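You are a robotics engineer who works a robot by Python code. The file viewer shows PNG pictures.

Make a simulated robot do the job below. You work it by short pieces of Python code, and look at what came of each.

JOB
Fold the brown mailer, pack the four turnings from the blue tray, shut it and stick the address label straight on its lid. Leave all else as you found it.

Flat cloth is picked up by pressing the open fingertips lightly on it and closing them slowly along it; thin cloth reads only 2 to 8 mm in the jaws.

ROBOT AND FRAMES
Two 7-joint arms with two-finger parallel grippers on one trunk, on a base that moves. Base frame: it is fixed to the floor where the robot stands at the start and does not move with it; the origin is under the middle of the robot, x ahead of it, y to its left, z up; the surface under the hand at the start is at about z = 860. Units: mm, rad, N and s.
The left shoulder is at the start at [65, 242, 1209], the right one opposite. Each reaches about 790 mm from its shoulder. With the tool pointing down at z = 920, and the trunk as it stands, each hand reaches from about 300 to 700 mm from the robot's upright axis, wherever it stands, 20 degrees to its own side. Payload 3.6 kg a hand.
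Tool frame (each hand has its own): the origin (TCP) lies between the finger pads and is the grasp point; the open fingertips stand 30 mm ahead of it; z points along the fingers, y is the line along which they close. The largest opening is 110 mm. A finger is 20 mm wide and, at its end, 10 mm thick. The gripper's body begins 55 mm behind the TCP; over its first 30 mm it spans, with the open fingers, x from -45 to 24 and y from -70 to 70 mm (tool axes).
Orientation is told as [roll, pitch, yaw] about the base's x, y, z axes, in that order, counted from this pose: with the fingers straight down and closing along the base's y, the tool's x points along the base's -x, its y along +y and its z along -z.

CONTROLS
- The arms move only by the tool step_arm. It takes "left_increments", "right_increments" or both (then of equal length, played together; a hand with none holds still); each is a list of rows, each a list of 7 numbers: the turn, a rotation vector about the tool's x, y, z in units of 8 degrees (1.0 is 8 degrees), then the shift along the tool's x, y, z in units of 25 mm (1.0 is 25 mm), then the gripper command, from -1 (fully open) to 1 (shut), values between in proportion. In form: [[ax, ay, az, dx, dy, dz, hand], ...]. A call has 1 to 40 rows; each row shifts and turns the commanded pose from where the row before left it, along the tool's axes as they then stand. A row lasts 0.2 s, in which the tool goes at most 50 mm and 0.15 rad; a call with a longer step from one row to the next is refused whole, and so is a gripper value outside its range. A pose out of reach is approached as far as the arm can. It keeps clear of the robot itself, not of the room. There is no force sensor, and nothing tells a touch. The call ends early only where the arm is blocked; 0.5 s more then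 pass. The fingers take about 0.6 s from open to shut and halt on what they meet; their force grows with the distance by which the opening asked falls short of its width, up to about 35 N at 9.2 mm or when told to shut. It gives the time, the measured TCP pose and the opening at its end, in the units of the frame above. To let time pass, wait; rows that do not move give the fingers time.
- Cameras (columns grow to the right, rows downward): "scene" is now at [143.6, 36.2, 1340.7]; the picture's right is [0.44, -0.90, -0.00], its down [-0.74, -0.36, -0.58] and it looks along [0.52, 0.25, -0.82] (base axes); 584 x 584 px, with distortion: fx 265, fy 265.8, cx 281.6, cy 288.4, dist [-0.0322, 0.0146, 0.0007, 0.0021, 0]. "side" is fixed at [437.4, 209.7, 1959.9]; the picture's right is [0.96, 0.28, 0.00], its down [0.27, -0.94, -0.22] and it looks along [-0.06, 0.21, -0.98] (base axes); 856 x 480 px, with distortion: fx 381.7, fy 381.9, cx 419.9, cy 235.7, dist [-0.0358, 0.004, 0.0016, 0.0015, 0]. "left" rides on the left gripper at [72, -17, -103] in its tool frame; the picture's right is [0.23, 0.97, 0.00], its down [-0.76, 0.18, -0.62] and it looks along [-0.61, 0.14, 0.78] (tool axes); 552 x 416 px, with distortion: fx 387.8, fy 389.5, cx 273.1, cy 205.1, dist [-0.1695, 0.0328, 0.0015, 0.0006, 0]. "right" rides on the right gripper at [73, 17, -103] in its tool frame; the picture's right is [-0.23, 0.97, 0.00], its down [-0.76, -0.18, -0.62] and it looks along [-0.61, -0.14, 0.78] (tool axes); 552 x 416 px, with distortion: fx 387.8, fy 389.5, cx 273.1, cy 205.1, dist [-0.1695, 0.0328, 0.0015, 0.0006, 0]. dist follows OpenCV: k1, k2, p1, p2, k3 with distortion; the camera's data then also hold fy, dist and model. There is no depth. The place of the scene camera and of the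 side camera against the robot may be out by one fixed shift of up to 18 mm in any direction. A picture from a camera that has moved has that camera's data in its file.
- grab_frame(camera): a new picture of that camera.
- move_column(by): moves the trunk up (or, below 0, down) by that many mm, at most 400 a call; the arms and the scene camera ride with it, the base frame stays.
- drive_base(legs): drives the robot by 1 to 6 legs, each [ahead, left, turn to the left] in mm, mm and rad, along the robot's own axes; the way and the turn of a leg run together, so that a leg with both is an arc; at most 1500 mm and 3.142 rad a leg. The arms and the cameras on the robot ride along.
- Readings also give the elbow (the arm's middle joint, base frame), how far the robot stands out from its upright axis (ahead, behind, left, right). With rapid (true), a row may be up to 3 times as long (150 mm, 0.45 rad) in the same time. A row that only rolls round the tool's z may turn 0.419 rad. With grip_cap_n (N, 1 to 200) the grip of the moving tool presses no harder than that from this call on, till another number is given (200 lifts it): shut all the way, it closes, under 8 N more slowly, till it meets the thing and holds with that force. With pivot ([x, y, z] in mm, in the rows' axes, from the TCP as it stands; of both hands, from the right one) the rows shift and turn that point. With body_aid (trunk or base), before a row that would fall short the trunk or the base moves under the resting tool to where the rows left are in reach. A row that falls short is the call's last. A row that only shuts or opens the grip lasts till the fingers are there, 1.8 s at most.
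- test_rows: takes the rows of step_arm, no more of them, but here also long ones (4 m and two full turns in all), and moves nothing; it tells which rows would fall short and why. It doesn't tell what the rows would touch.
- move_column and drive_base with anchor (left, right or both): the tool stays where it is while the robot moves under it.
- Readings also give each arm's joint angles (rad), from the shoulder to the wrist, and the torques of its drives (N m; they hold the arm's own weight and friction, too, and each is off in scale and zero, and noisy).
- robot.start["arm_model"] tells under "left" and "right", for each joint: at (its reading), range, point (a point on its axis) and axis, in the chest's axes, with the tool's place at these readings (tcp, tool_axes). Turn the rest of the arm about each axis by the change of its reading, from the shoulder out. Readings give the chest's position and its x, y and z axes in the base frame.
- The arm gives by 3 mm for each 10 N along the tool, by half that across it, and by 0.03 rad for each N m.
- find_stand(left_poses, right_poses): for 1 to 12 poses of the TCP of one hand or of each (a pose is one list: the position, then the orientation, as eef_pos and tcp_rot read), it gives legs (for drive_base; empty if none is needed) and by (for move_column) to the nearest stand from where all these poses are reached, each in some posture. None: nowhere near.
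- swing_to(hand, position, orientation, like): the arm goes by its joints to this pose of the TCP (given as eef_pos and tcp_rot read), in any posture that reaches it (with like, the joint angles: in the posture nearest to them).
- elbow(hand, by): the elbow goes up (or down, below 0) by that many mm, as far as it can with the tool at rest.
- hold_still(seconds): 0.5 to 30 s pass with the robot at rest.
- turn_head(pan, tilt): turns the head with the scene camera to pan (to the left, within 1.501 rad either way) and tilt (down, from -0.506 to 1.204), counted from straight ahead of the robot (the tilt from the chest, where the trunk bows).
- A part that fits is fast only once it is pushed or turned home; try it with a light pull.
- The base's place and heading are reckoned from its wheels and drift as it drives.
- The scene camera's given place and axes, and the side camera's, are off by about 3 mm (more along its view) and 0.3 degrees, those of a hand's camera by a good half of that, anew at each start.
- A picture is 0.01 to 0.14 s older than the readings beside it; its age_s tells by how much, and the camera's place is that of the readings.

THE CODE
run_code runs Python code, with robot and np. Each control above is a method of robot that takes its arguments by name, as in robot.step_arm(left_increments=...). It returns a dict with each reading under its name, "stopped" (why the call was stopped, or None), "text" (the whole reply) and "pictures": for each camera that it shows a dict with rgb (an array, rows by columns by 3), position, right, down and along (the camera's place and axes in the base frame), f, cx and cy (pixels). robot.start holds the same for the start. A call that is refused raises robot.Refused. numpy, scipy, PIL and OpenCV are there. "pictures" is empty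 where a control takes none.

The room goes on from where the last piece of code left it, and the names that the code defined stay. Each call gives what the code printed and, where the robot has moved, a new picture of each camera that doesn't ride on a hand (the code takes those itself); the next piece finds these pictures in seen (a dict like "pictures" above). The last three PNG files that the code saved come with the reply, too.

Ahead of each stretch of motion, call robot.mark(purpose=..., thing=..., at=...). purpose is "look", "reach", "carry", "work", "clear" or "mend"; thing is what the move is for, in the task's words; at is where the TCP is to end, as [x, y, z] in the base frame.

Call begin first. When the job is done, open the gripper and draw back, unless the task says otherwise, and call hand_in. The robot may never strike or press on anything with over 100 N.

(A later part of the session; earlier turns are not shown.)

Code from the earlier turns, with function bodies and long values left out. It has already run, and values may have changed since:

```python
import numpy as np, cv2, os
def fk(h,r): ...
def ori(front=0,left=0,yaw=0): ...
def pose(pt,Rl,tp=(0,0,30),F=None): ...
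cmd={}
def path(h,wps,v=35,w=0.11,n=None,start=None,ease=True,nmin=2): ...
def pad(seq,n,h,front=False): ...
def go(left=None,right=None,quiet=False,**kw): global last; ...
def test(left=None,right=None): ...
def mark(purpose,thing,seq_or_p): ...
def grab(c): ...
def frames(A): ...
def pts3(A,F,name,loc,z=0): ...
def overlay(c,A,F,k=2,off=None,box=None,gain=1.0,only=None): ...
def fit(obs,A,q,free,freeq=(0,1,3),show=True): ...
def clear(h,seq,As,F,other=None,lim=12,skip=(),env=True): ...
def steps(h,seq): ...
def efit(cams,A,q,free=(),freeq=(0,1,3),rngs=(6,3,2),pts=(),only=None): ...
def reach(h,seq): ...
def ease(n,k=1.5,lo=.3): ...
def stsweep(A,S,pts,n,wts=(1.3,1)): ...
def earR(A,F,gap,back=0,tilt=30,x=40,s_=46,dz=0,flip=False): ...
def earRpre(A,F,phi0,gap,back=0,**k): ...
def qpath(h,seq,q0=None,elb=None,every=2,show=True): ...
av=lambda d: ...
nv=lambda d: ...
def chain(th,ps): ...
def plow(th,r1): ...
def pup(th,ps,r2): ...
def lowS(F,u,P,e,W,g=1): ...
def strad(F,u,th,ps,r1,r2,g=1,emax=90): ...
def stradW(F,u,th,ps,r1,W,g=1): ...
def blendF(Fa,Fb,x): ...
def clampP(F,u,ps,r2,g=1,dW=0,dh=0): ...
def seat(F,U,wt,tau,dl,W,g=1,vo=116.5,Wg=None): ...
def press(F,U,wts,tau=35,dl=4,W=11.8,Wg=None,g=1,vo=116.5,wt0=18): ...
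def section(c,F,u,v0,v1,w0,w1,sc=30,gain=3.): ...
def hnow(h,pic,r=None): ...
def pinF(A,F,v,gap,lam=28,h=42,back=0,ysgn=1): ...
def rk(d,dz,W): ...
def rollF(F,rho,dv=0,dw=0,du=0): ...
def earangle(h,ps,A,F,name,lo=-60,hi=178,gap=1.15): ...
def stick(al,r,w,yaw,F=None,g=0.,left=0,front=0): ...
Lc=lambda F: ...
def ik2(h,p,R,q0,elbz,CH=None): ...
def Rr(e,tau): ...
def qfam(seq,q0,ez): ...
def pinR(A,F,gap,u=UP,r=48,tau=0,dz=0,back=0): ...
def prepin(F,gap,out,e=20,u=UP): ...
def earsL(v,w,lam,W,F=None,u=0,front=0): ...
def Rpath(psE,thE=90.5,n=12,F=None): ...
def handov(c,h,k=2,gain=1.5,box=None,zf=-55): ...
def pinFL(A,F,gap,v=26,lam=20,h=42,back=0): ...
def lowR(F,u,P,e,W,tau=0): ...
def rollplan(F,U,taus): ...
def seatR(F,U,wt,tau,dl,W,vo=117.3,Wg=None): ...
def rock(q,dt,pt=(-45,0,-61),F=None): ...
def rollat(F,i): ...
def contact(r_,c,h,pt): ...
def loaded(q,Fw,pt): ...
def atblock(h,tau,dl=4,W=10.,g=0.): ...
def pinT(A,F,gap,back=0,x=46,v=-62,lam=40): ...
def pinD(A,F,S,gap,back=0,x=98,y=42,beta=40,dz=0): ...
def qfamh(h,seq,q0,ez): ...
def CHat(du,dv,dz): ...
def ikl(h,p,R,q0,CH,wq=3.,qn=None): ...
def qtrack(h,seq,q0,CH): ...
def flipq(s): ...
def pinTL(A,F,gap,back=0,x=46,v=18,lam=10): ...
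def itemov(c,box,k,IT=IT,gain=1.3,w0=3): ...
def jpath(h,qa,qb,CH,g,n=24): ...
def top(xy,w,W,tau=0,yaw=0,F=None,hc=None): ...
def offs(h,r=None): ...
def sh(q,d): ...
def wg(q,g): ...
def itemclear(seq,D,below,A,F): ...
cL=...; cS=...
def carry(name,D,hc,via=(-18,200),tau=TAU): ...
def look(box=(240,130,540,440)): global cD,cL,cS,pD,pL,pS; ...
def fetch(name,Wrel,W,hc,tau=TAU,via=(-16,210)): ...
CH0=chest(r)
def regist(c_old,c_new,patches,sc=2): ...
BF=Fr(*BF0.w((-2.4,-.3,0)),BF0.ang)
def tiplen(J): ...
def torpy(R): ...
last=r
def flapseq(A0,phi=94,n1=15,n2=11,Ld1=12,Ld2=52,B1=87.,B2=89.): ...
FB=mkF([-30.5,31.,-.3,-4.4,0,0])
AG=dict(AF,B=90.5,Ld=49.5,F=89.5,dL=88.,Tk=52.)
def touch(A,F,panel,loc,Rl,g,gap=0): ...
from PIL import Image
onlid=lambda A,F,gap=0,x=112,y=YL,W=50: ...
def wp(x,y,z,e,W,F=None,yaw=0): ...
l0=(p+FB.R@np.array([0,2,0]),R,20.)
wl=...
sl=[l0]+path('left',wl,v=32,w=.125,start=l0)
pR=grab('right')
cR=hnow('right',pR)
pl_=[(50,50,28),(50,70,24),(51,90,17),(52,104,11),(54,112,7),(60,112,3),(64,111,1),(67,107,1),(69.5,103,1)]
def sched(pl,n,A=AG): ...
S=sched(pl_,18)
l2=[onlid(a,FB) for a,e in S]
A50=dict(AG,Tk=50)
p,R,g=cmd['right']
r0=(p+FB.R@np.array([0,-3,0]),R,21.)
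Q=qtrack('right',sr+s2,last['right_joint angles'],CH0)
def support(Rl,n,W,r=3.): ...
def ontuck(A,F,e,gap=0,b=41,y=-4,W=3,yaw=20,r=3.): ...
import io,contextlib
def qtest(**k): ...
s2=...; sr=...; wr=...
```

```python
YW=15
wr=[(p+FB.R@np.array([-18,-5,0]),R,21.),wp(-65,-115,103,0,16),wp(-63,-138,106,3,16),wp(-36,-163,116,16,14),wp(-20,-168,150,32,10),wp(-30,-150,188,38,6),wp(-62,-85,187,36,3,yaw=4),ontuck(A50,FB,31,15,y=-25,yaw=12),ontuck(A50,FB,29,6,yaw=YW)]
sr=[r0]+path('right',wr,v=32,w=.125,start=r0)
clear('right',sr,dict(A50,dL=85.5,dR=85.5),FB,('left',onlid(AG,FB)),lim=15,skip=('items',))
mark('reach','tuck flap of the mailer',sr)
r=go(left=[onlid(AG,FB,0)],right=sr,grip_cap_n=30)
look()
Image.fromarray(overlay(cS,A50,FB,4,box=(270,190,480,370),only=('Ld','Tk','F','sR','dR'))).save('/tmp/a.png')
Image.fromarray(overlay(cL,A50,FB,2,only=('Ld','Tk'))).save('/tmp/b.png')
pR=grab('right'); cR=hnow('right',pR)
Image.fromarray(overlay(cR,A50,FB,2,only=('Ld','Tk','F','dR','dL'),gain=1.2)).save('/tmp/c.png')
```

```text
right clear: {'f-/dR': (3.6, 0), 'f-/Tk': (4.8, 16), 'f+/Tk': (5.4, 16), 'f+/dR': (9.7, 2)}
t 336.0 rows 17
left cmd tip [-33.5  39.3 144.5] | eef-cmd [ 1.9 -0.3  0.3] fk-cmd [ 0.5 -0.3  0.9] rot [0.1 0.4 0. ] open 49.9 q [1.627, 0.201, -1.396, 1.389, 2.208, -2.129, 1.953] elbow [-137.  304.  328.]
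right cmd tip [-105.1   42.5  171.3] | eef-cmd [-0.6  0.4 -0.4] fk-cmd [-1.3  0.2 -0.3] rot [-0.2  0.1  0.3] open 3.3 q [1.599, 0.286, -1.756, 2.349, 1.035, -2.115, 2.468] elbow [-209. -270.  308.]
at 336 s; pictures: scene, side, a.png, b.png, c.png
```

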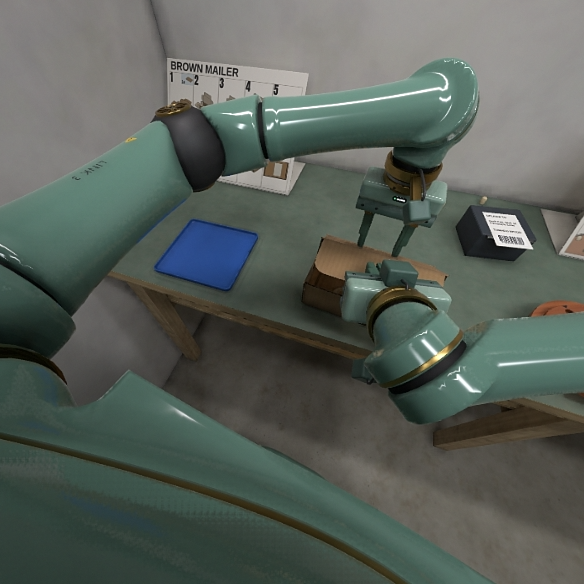

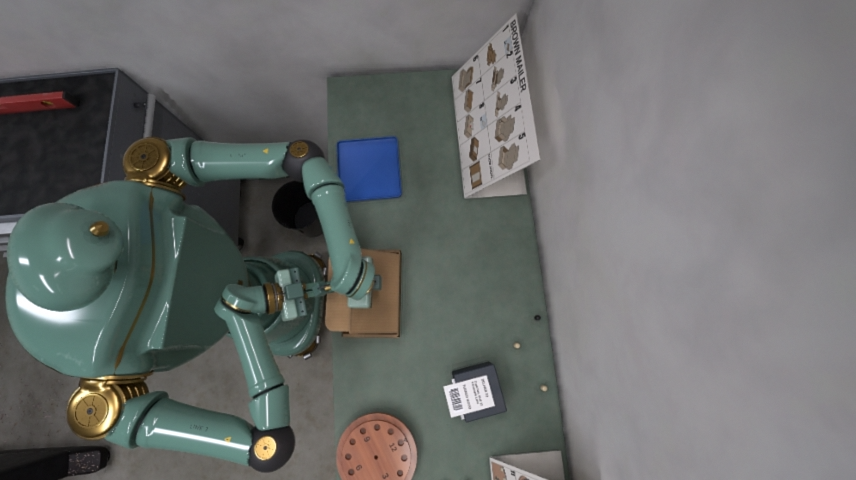

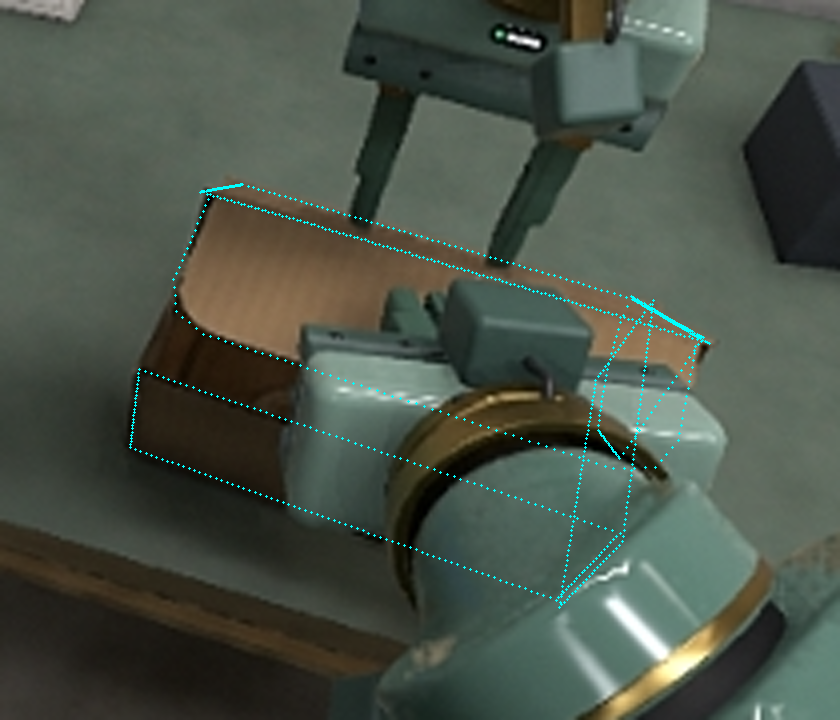

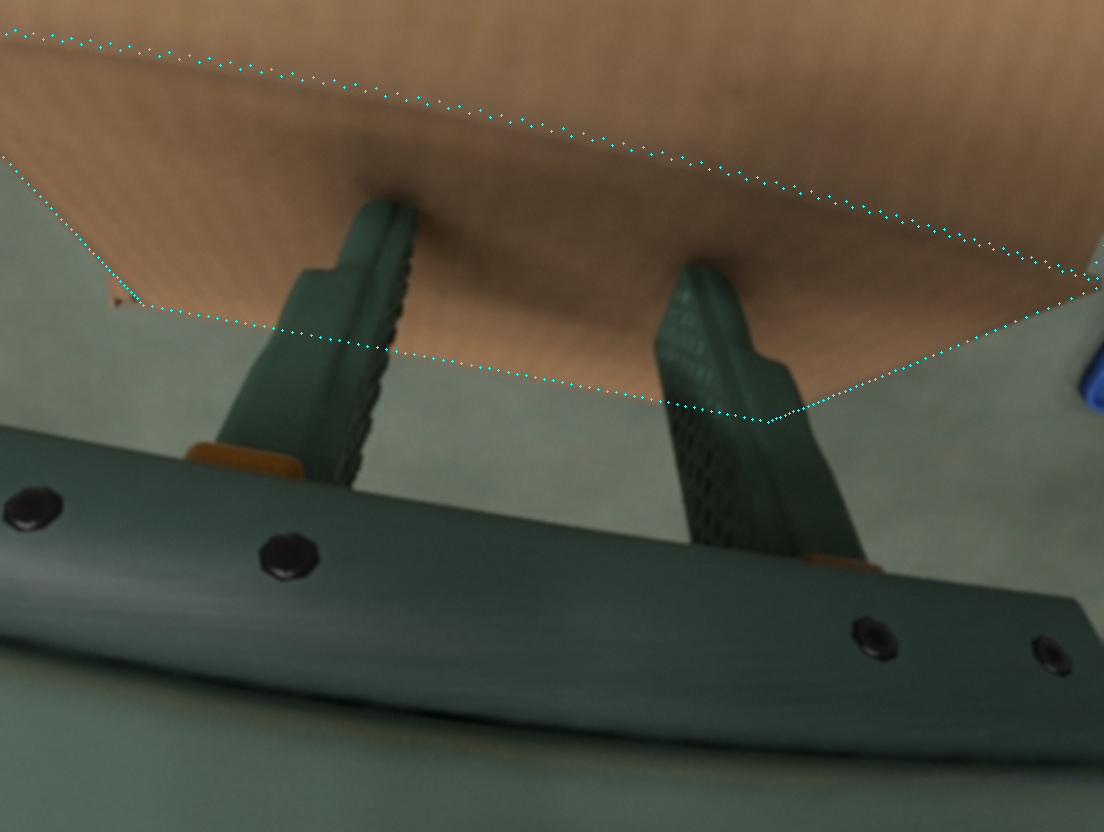

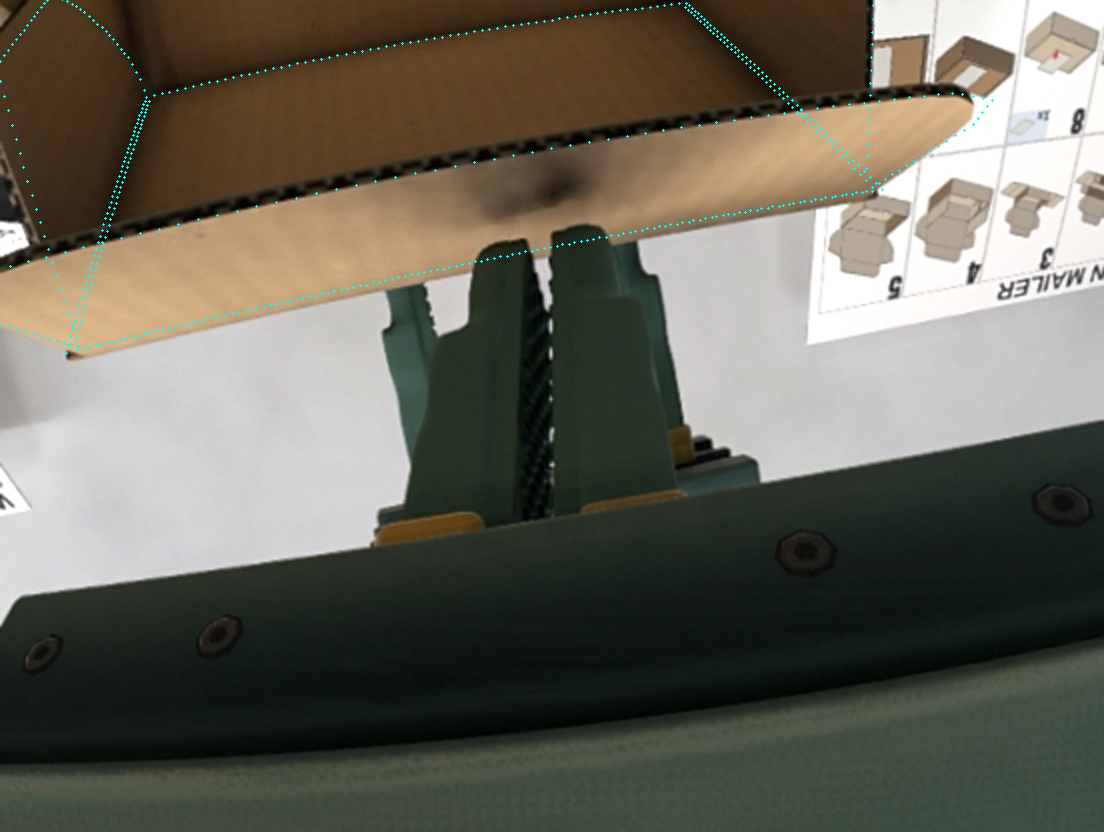

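```python
plA=[(50,50,29),(50,70,24),(51,90,17),(52,104,11),(54,112,7),(59,113,3)]
SA=sched(plA,13)
s2=[ontuck(a,FB,e,gap=-1.2*np.clip((a['Tk']-50)/60,0,1),yaw=YW) for a,e in SA]; l2=[onlid(a,FB) for a,e in SA]
print(steps('right',s2),qtest(left=l2,right=s2))
mark('work','tuck flap of the mailer',s2)
r=go(left=l2,right=s2,grip_cap_n=30)
A1=SA[-1][0]
def views(A,F,only=('Ld','Tk','F','sR','dR','dL','sL'),gain=1.2):
    global pR,cR
    look()
    Image.fromarray(overlay(cS,A,F,4,box=(270,190,480,370),only=only)).save('/tmp/a.png')
    Image.fromarray(overlay(cL,A,F,2,only=only)).save('/tmp/b.png')
    pR=grab('right'); cR=hnow('right',pR)
    Image.fromarray(overlay(cR,A,F,2,only=only,gain=gain)).save('/tmp/c.png')
views(A1,FB)
```

```text
(np.float64(0.044), np.float64(9.8)) every row is in reach
t 339.0 rows 13
left cmd tip [-44.1  40.1 130.5] | eef-cmd [ 2.3 -0.5 -0.4] fk-cmd [2.2 0.5 1.7] rot [0.  0.4 0.2] open 49.9 q [1.599, 0.218, -1.405, 1.445, 2.176, -2.105, 1.976] elbow [-139.  313.  316.]
right cmd tip [-87.3  40.5 112.2] | eef-cmd [-2.4 -0.8  0.6] fk-cmd [-2.1  0.3  1.5] rot [0.1 0.2 0.1] open 2.9 q [1.312, 0.283, -2.054, 2.124, 0.159, -2.098, 2.559] elbow [-238. -267.  216.]
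at 339 s; pictures: scene, side, a.png, b.png, c.png
```

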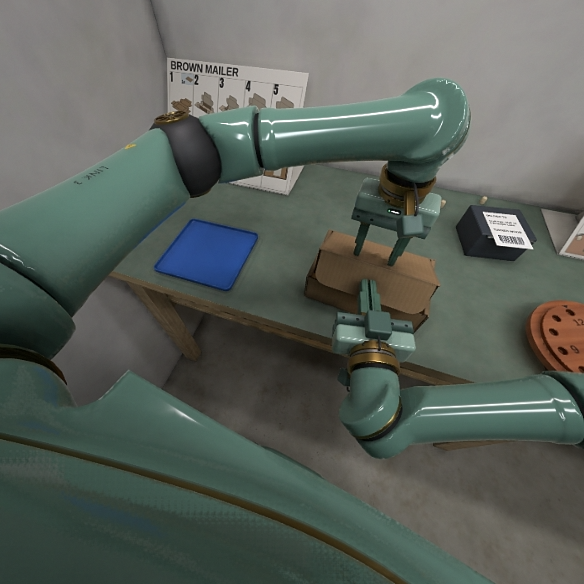

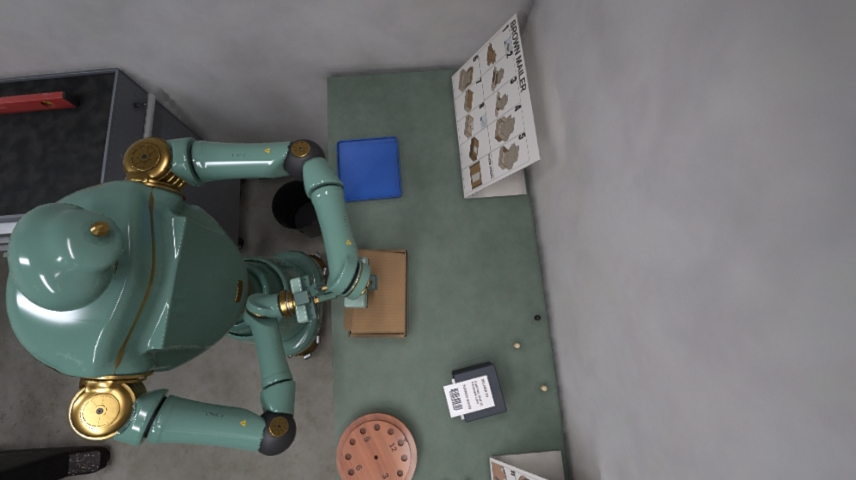

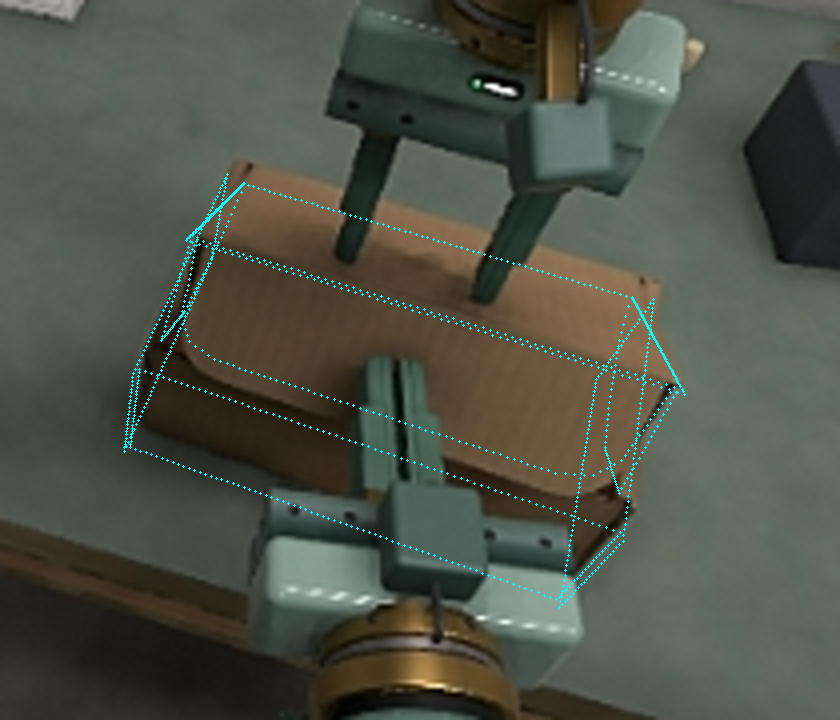

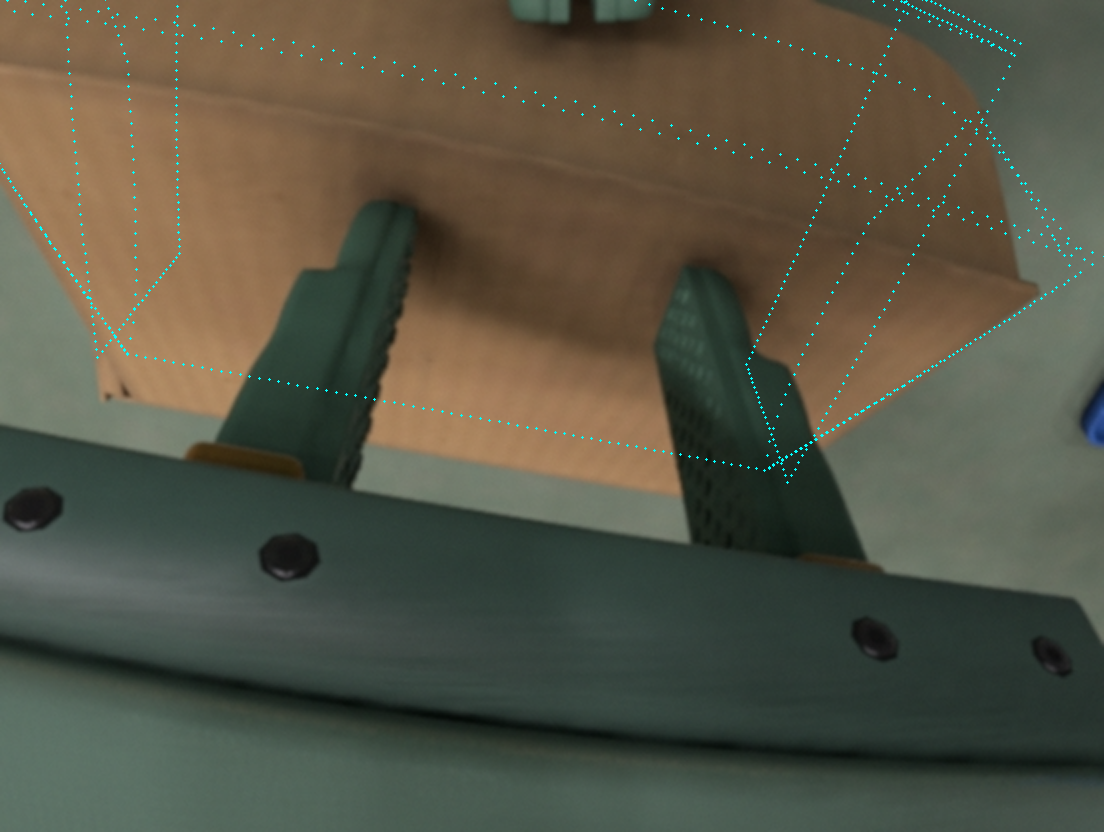

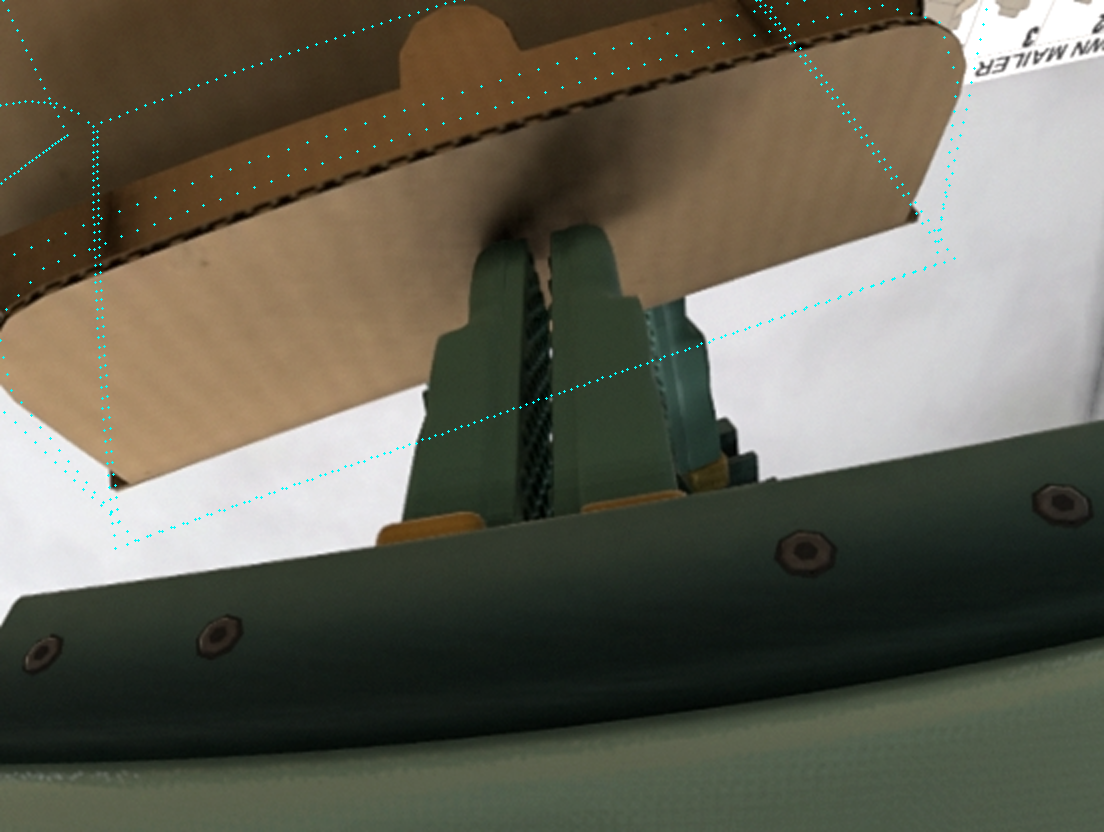

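```python
h2=lambda x,y:np.array([x/2-.5,y/2-.5]); s4=lambda x,y:np.array([x/4-.5+270,y/4-.5+190])
obs=[(cR,'Ld',(142.5,-105),h2(111,489)),(cR,'Ld',(142.5,105),h2(917,218)),(cL,'Ld',(142.5,105),h2(1040,288)),(cL,'Ld',(0,-105),h2(130,398)),
     (cS,'Ld',(0,105),s4(251,165)),(cS,'Ld',(0,-105),s4(642,279)),(cS,'Ld',(142.5,-105),s4(679,388)),(cS,'Ld',(142.5,105),s4(192,238))]
A2,F2=fit(obs,dict(A1,Tk=92),FB.q+[14,0,0,0,0,0],['Ld'])
A2,F2=efit([cR,cL,cS],dict(A2,Tk=92),F2.q,free=['Ld','Tk'],rngs=(8,4,2))
A3,F3=efit([cR,cL,cS],A2,F2.q,free=['Ld','Tk','B','F'],freeq=(0,1,2,3,5),rngs=(3,2))
only=('Ld','Tk','F','sR','dR','dL','sL')
Image.fromarray(overlay(cS,A2,F2,4,box=(270,190,480,370),only=only)).save('/tmp/a.png')
Image.fromarray(overlay(cL,A2,F2,2,only=only)).save('/tmp/b.png')
Image.fromarray(overlay(cR,A2,F2,2,only=only,gain=1.2)).save('/tmp/c.png')
```

```text
{'Ld': 62.0} frame [-13.5  28.1  -0.3  -4.    0.    0. ] res [3.9 1.  1.  0.2 0.6 1.5 1.9 1.5]
{'Ld': 62.0, 'Tk': 90.3} frame [-14.2  28.8  -0.3  -3.8   0.    0. ] n [55, 102, 194] med 0.47
{'Ld': 65.0, 'Tk': 92.2, 'B': 89.2, 'F': 81.2} frame [-17.1  29.3   2.1  -4.2   0.    0.6] n [54, 94, 206] med 0.3
at 339 s; pictures: a.png, b.png, c.png
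```

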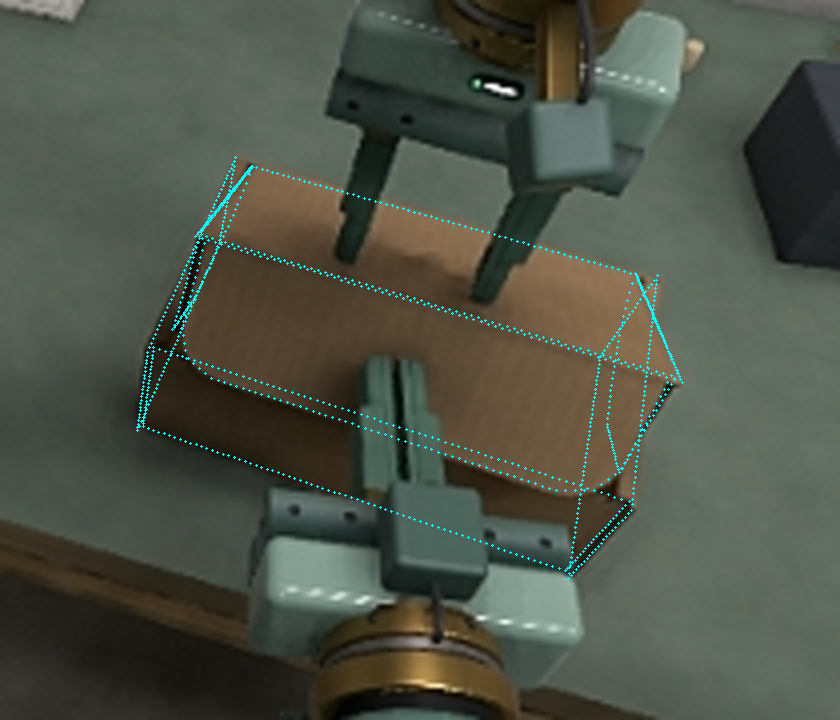

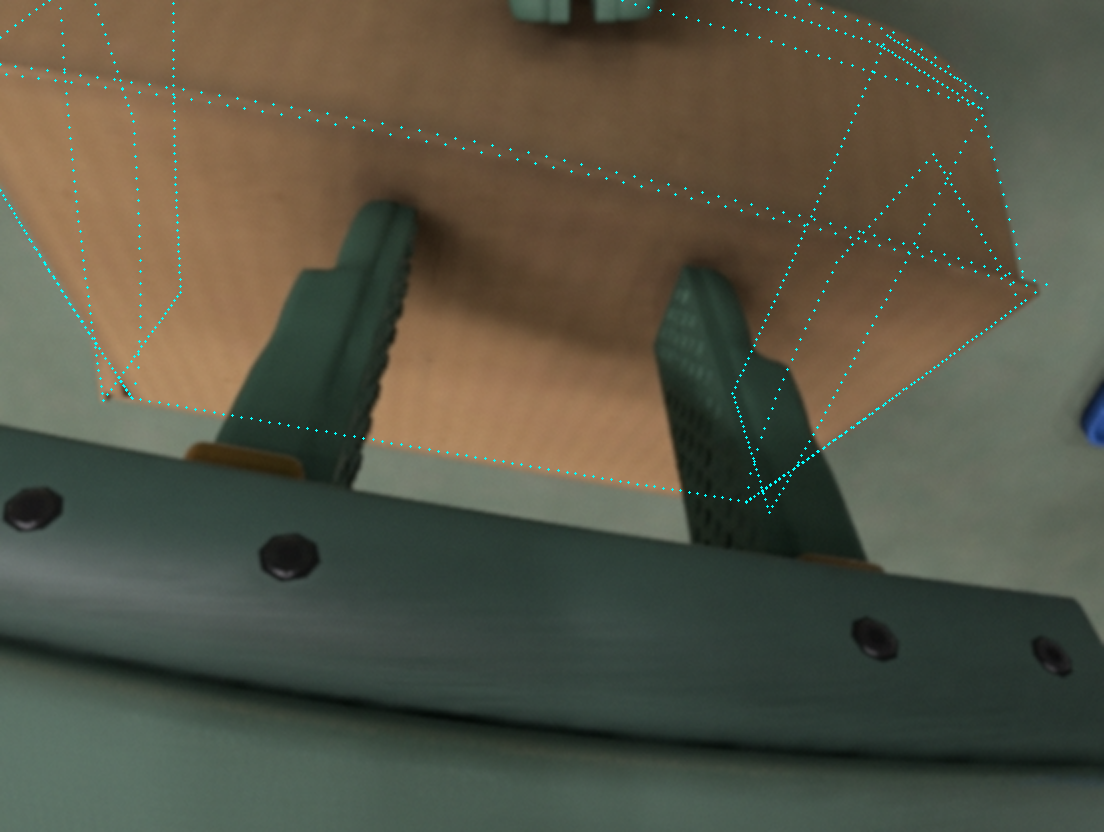

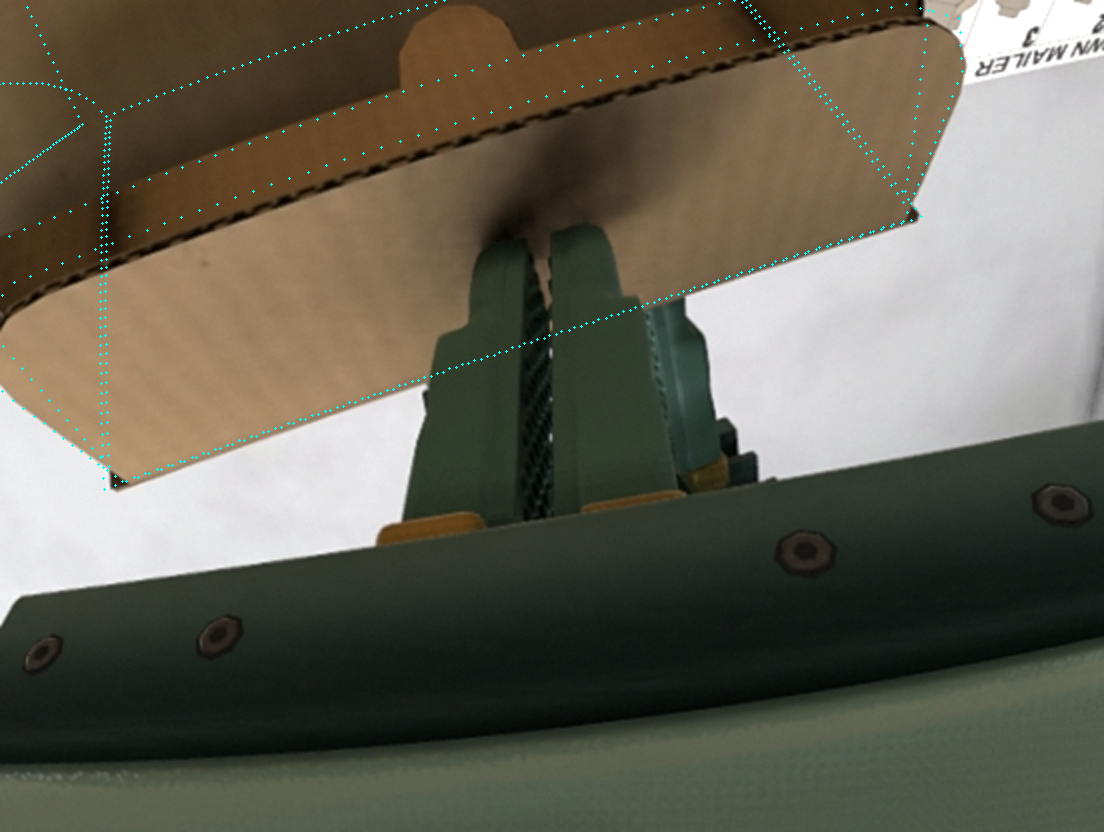

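```python
FB=F2; AG=dict(A2)
def loc_on(h,panel,A,F,tp):
    p,R=(np.array(last[h+'_eef_pos'])+fk(h,last)[0])/2,cmd[h][1]; M=frames(A)[panel]
    return (np.linalg.inv(M)@np.r_[F.l(p+R@np.array(tp)),1])[:3]
print('L',loc_on('left','Ld',AG,FB,(7.5,0,27.5)).round(1),'R',loc_on('right','Tk',AG,FB,(7,-8.5,27)).round(1))
St=lambda a,f:dict(AG,Ld=a+90-AG['B'],Tk=f,dL=86,dR=86)
wr=[ontuck(St(62.5,78),FB,8,0,b=34,y=-2,yaw=YW),ontuck(St(62.5,64),FB,13,.5,b=35,y=-2,yaw=YW),ontuck(St(61.5,53),FB,17,2,b=40,y=-2,yaw=YW),ontuck(St(60,50),FB,19,3,b=48,y=0,yaw=YW)]
sr=path('right',wr,v=9,w=.06,n=8)
wl=[onlid(St(62,90),FB,0,x=121,y=9),onlid(St(60.5,90),FB,0,x=100,y=7),onlid(St(60,90),FB,0,x=70,y=5)]
sl=pad(path('left',wl,v=12,n=6),8,'left',True)
print(steps('left',sl),steps('right',sr),qtest(left=sl,right=sr))
clear('right',sr,St(62,70),FB,('left',sl),lim=20,skip=('items','Tk'))
```

```text
L [124.4   9.5  -4.6] R [38.5 -2.6 -6.2]
(np.float64(0.01), np.float64(12.2)) (np.float64(0.047), np.float64(7.3)) every row is in reach
right clear: {}
at 339 s; pictures: scene, side
```

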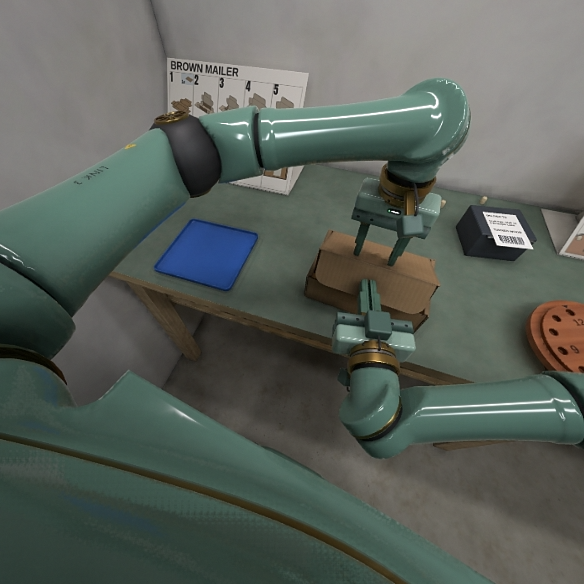

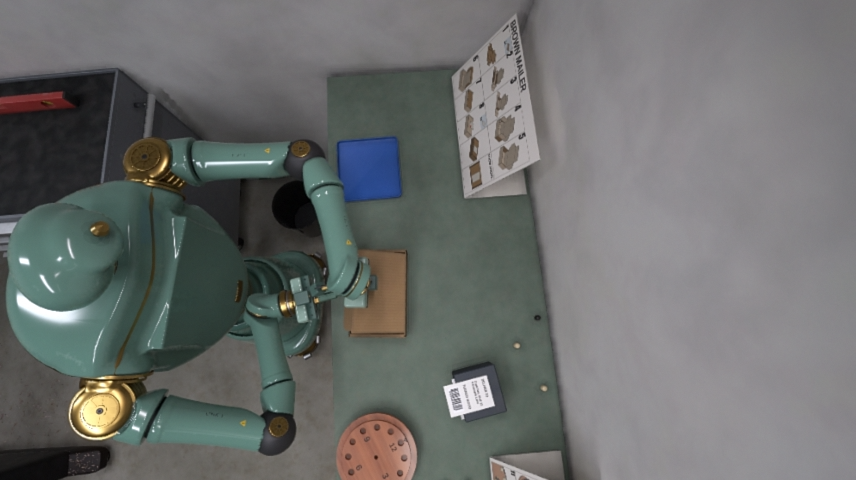

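```python
wr=[ontuck(St(62.5,78),FB,8,1.5,b=38,y=-2,yaw=YW),ontuck(St(62.5,64),FB,13,2,b=39,y=-2,yaw=YW),ontuck(St(61,54),FB,17,3,b=43,y=-1,yaw=YW),ontuck(St(59,52),FB,19,4,b=48,y=0,yaw=YW)]
sr=path('right',wr,v=9,w=.06,n=8)
wl=[onlid(St(62,90),FB,1,x=119,y=9),onlid(St(60,90),FB,1,x=100,y=7),onlid(St(58.5,90),FB,1,x=70,y=5)]
sl=pad(path('left',wl,v=12,n=6),8,'left',True)
mark('mend','lid and tuck flap of the mailer',sl)
r=go(left=sl,right=sr,grip_cap_n=30)
views(St(58.5,52),FB)
A2,F2=efit([cR,cL,cS],St(60,53),FB.q,free=['Ld','Tk'],rngs=(10,5,2))
Image.fromarray(overlay(cS,A2,F2,4,box=(270,190,480,370),only=only)).save('/tmp/a.png')
Image.fromarray(overlay(cL,A2,F2,2,only=only)).save('/tmp/b.png')
Image.fromarray(overlay(cR,A2,F2,2,only=only,gain=1.2)).save('/tmp/c.png')
print('L',loc_on('left','Ld',A2,F2,(7.5,0,27.5)).round(1),'R',loc_on('right','Tk',A2,F2,(7,-8.5,27)).round(1))
```

```text
t 341.3 rows 8
left cmd tip [  8.7  32.3 110.2] | eef-cmd [ 0.8 -0.3  0.8] fk-cmd [2.3 0.8 2.8] rot [ 0.2  0.4 -0.2] open 49.9 q [1.555, 0.106, -1.363, 1.126, 2.065, -2.079, 1.749] elbow [-140.  277.  305.]
right cmd tip [-108.1   44.5  141.6] | eef-cmd [-0.  -1.   0.6] fk-cmd [-0.1 -0.8  2. ] rot [ 0.1 -0.   0. ] open 3.2 q [1.377, 0.311, -1.845, 2.325, 0.606, -2.142, 2.421] elbow [-229. -275.  241.]
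{'Ld': 56.8, 'Tk': 53.8} frame [-10.8  28.5  -0.3  -4.2   0.    0. ] n [55, 71, 190] med 0.37
L [72.7  5.5 -3.6] R [54.  -1.6 -8.2]
at 341 s; pictures: scene, side, a.png, b.png, c.png
```

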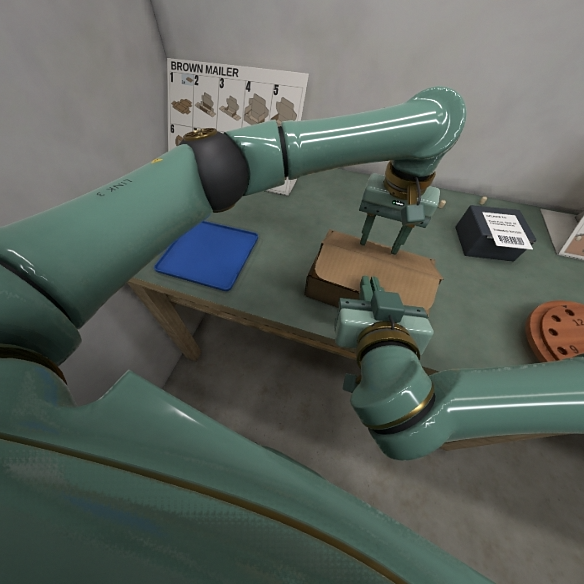

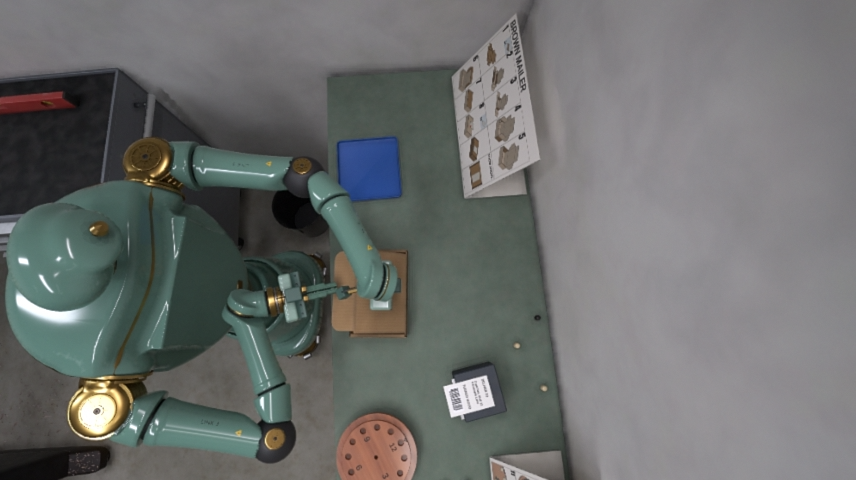

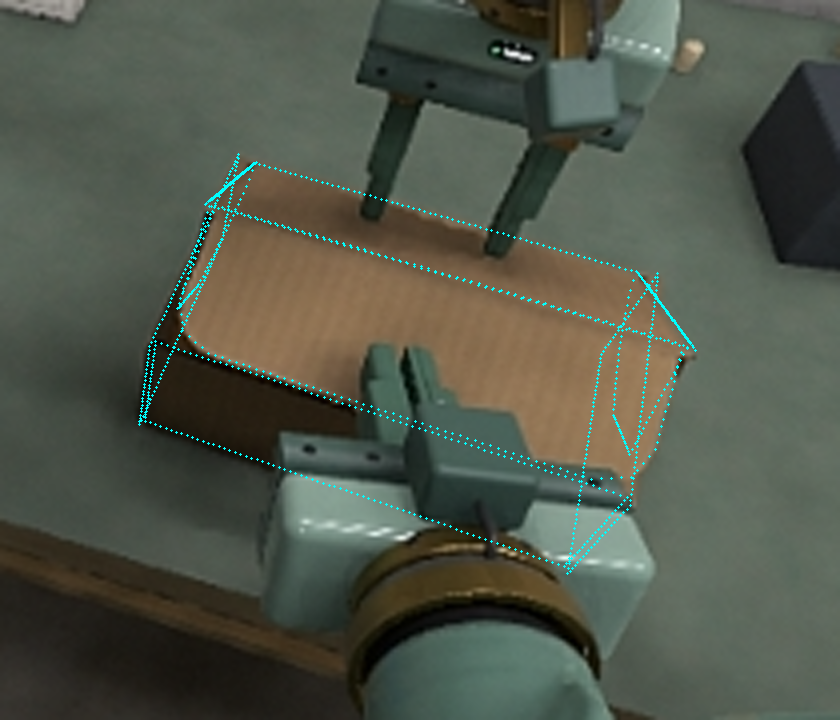

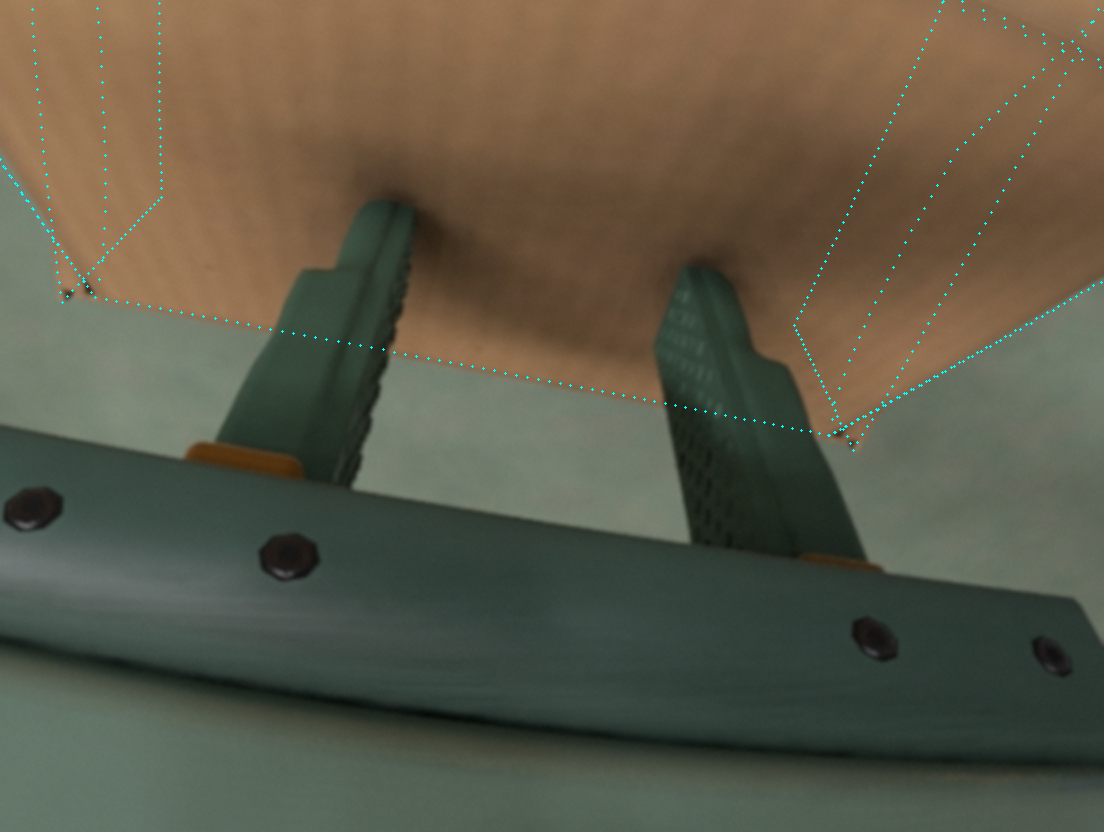

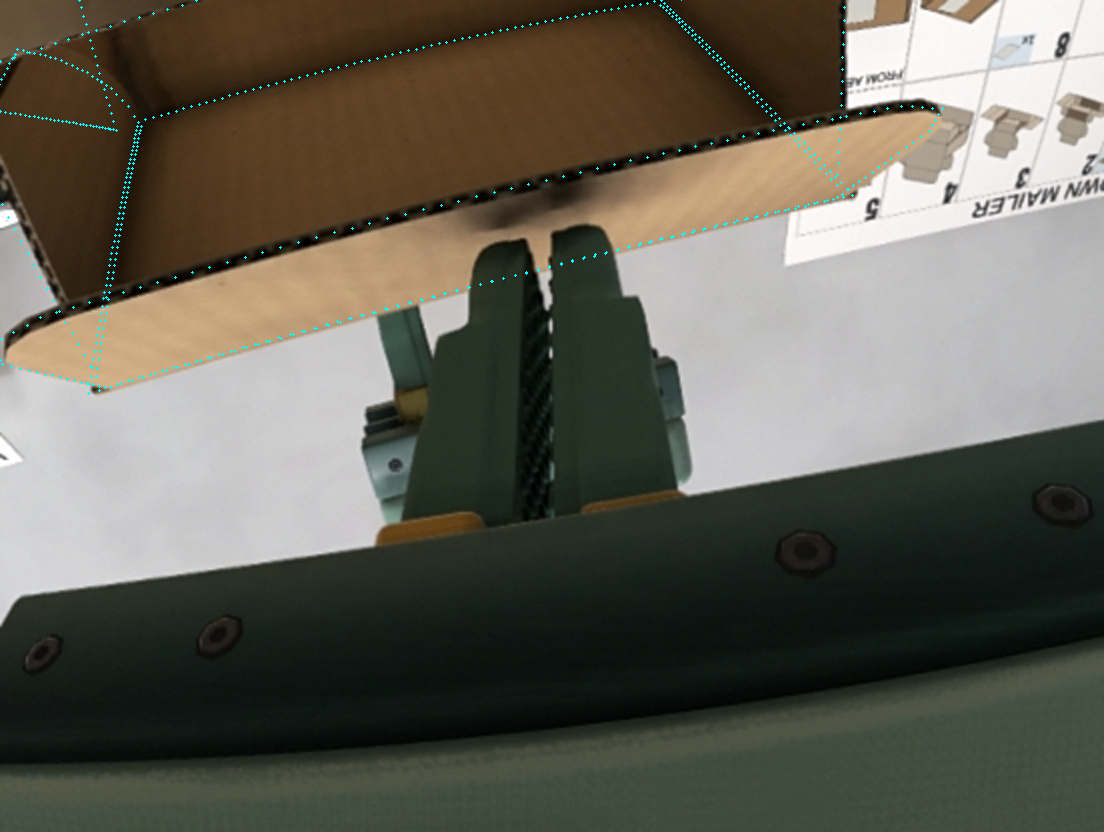

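```python
FB=F2; AG=dict(A2)
K=np.array([(57.3,54,19,53,1.5),(57.3,70,16,52,1),(57.3,90,11,50,.5),(57.5,104,7,48,0),(58,112,4,47,-.5)],float)
t=np.r_[0,np.cumsum(np.abs(np.diff(K[:,1])))]
rowsK=[[float(np.interp(x,t,K[:,j])) for j in range(5)] for x in ease(11)*t[-1]]
s2=[ontuck(St(a,f),FB,e,gp,b=b,y=0,yaw=YW) for a,f,e,b,gp in rowsK]
l0=tuple(cmd['left']); nL=FB.R@frames(AG)['Ld'][:3,2]
l2=[sh(l0,nL*1.2*(i+1)/11) for i in range(11)]
print(nL@BF.R,steps('right',s2),qtest(left=l2,right=s2))
clear('right',s2,[St(a,f) for a,f,*_ in rowsK],FB,('left',l2),lim=20,skip=('items',))
mark('work','tuck flap of the mailer',s2)
r=go(left=l2,right=s2,grip_cap_n=30)
views(St(58,110),FB)
A2,F2=efit([cR,cL,cS],St(58,106),FB.q+[2,0,0,0,0,0],free=['Ld','Tk'],rngs=(12,6,2))
Image.fromarray(overlay(cS,A2,F2,4,box=(270,190,480,370),only=only)).save('/tmp/a.png')
Image.fromarray(overlay(cL,A2,F2,2,only=only)).save('/tmp/b.png')
Image.fromarray(overlay(cR,A2,F2,2,only=only,gain=1.2)).save('/tmp/c.png')
print('L',loc_on('left','Ld',A2,F2,(7.5,0,27.5)).round(1),'R',loc_on('right','Tk',A2,F2,(7,-8.5,27)).round(1))
```

```text
[-0.54  0.04 -0.84] (np.float64(0.035), np.float64(5.7)) every row is in reach
right clear: {'f-/Tk': (-1.0, 7), 'f+/Tk': (1.4, 0)}
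t 343.9 rows 11
left cmd tip [  8.1  32.3 109.2] | eef-cmd [1.3 0.3 1. ] fk-cmd [2.4 0.  3.3] rot [ 0.1  0.2 -0.1] open 49.8 q [1.555, 0.112, -1.363, 1.138, 2.063, -2.075, 1.754] elbow [-141.  278.  302.]
right cmd tip [-69.   41.9 108.8] | eef-cmd [-1.3 -1.4 -0. ] fk-cmd [-2.  -0.1  2.2] rot [-0.1  0.3 -0.2] open 3.0 q [1.342, 0.279, -2.047, 2.077, 0.164, -2.014, 2.539] elbow [-234. -265.  224.]
{'Ld': 57.0, 'Tk': 109.2} frame [-9.8 28.5 -0.3 -3.9  0.   0. ] n [56, 64, 181] med 0.37
L [73.3  5.3 -2.6] R [47.9 -0.6 -4. ]
at 344 s; pictures: scene, side, a.png, b.png, c.png
```

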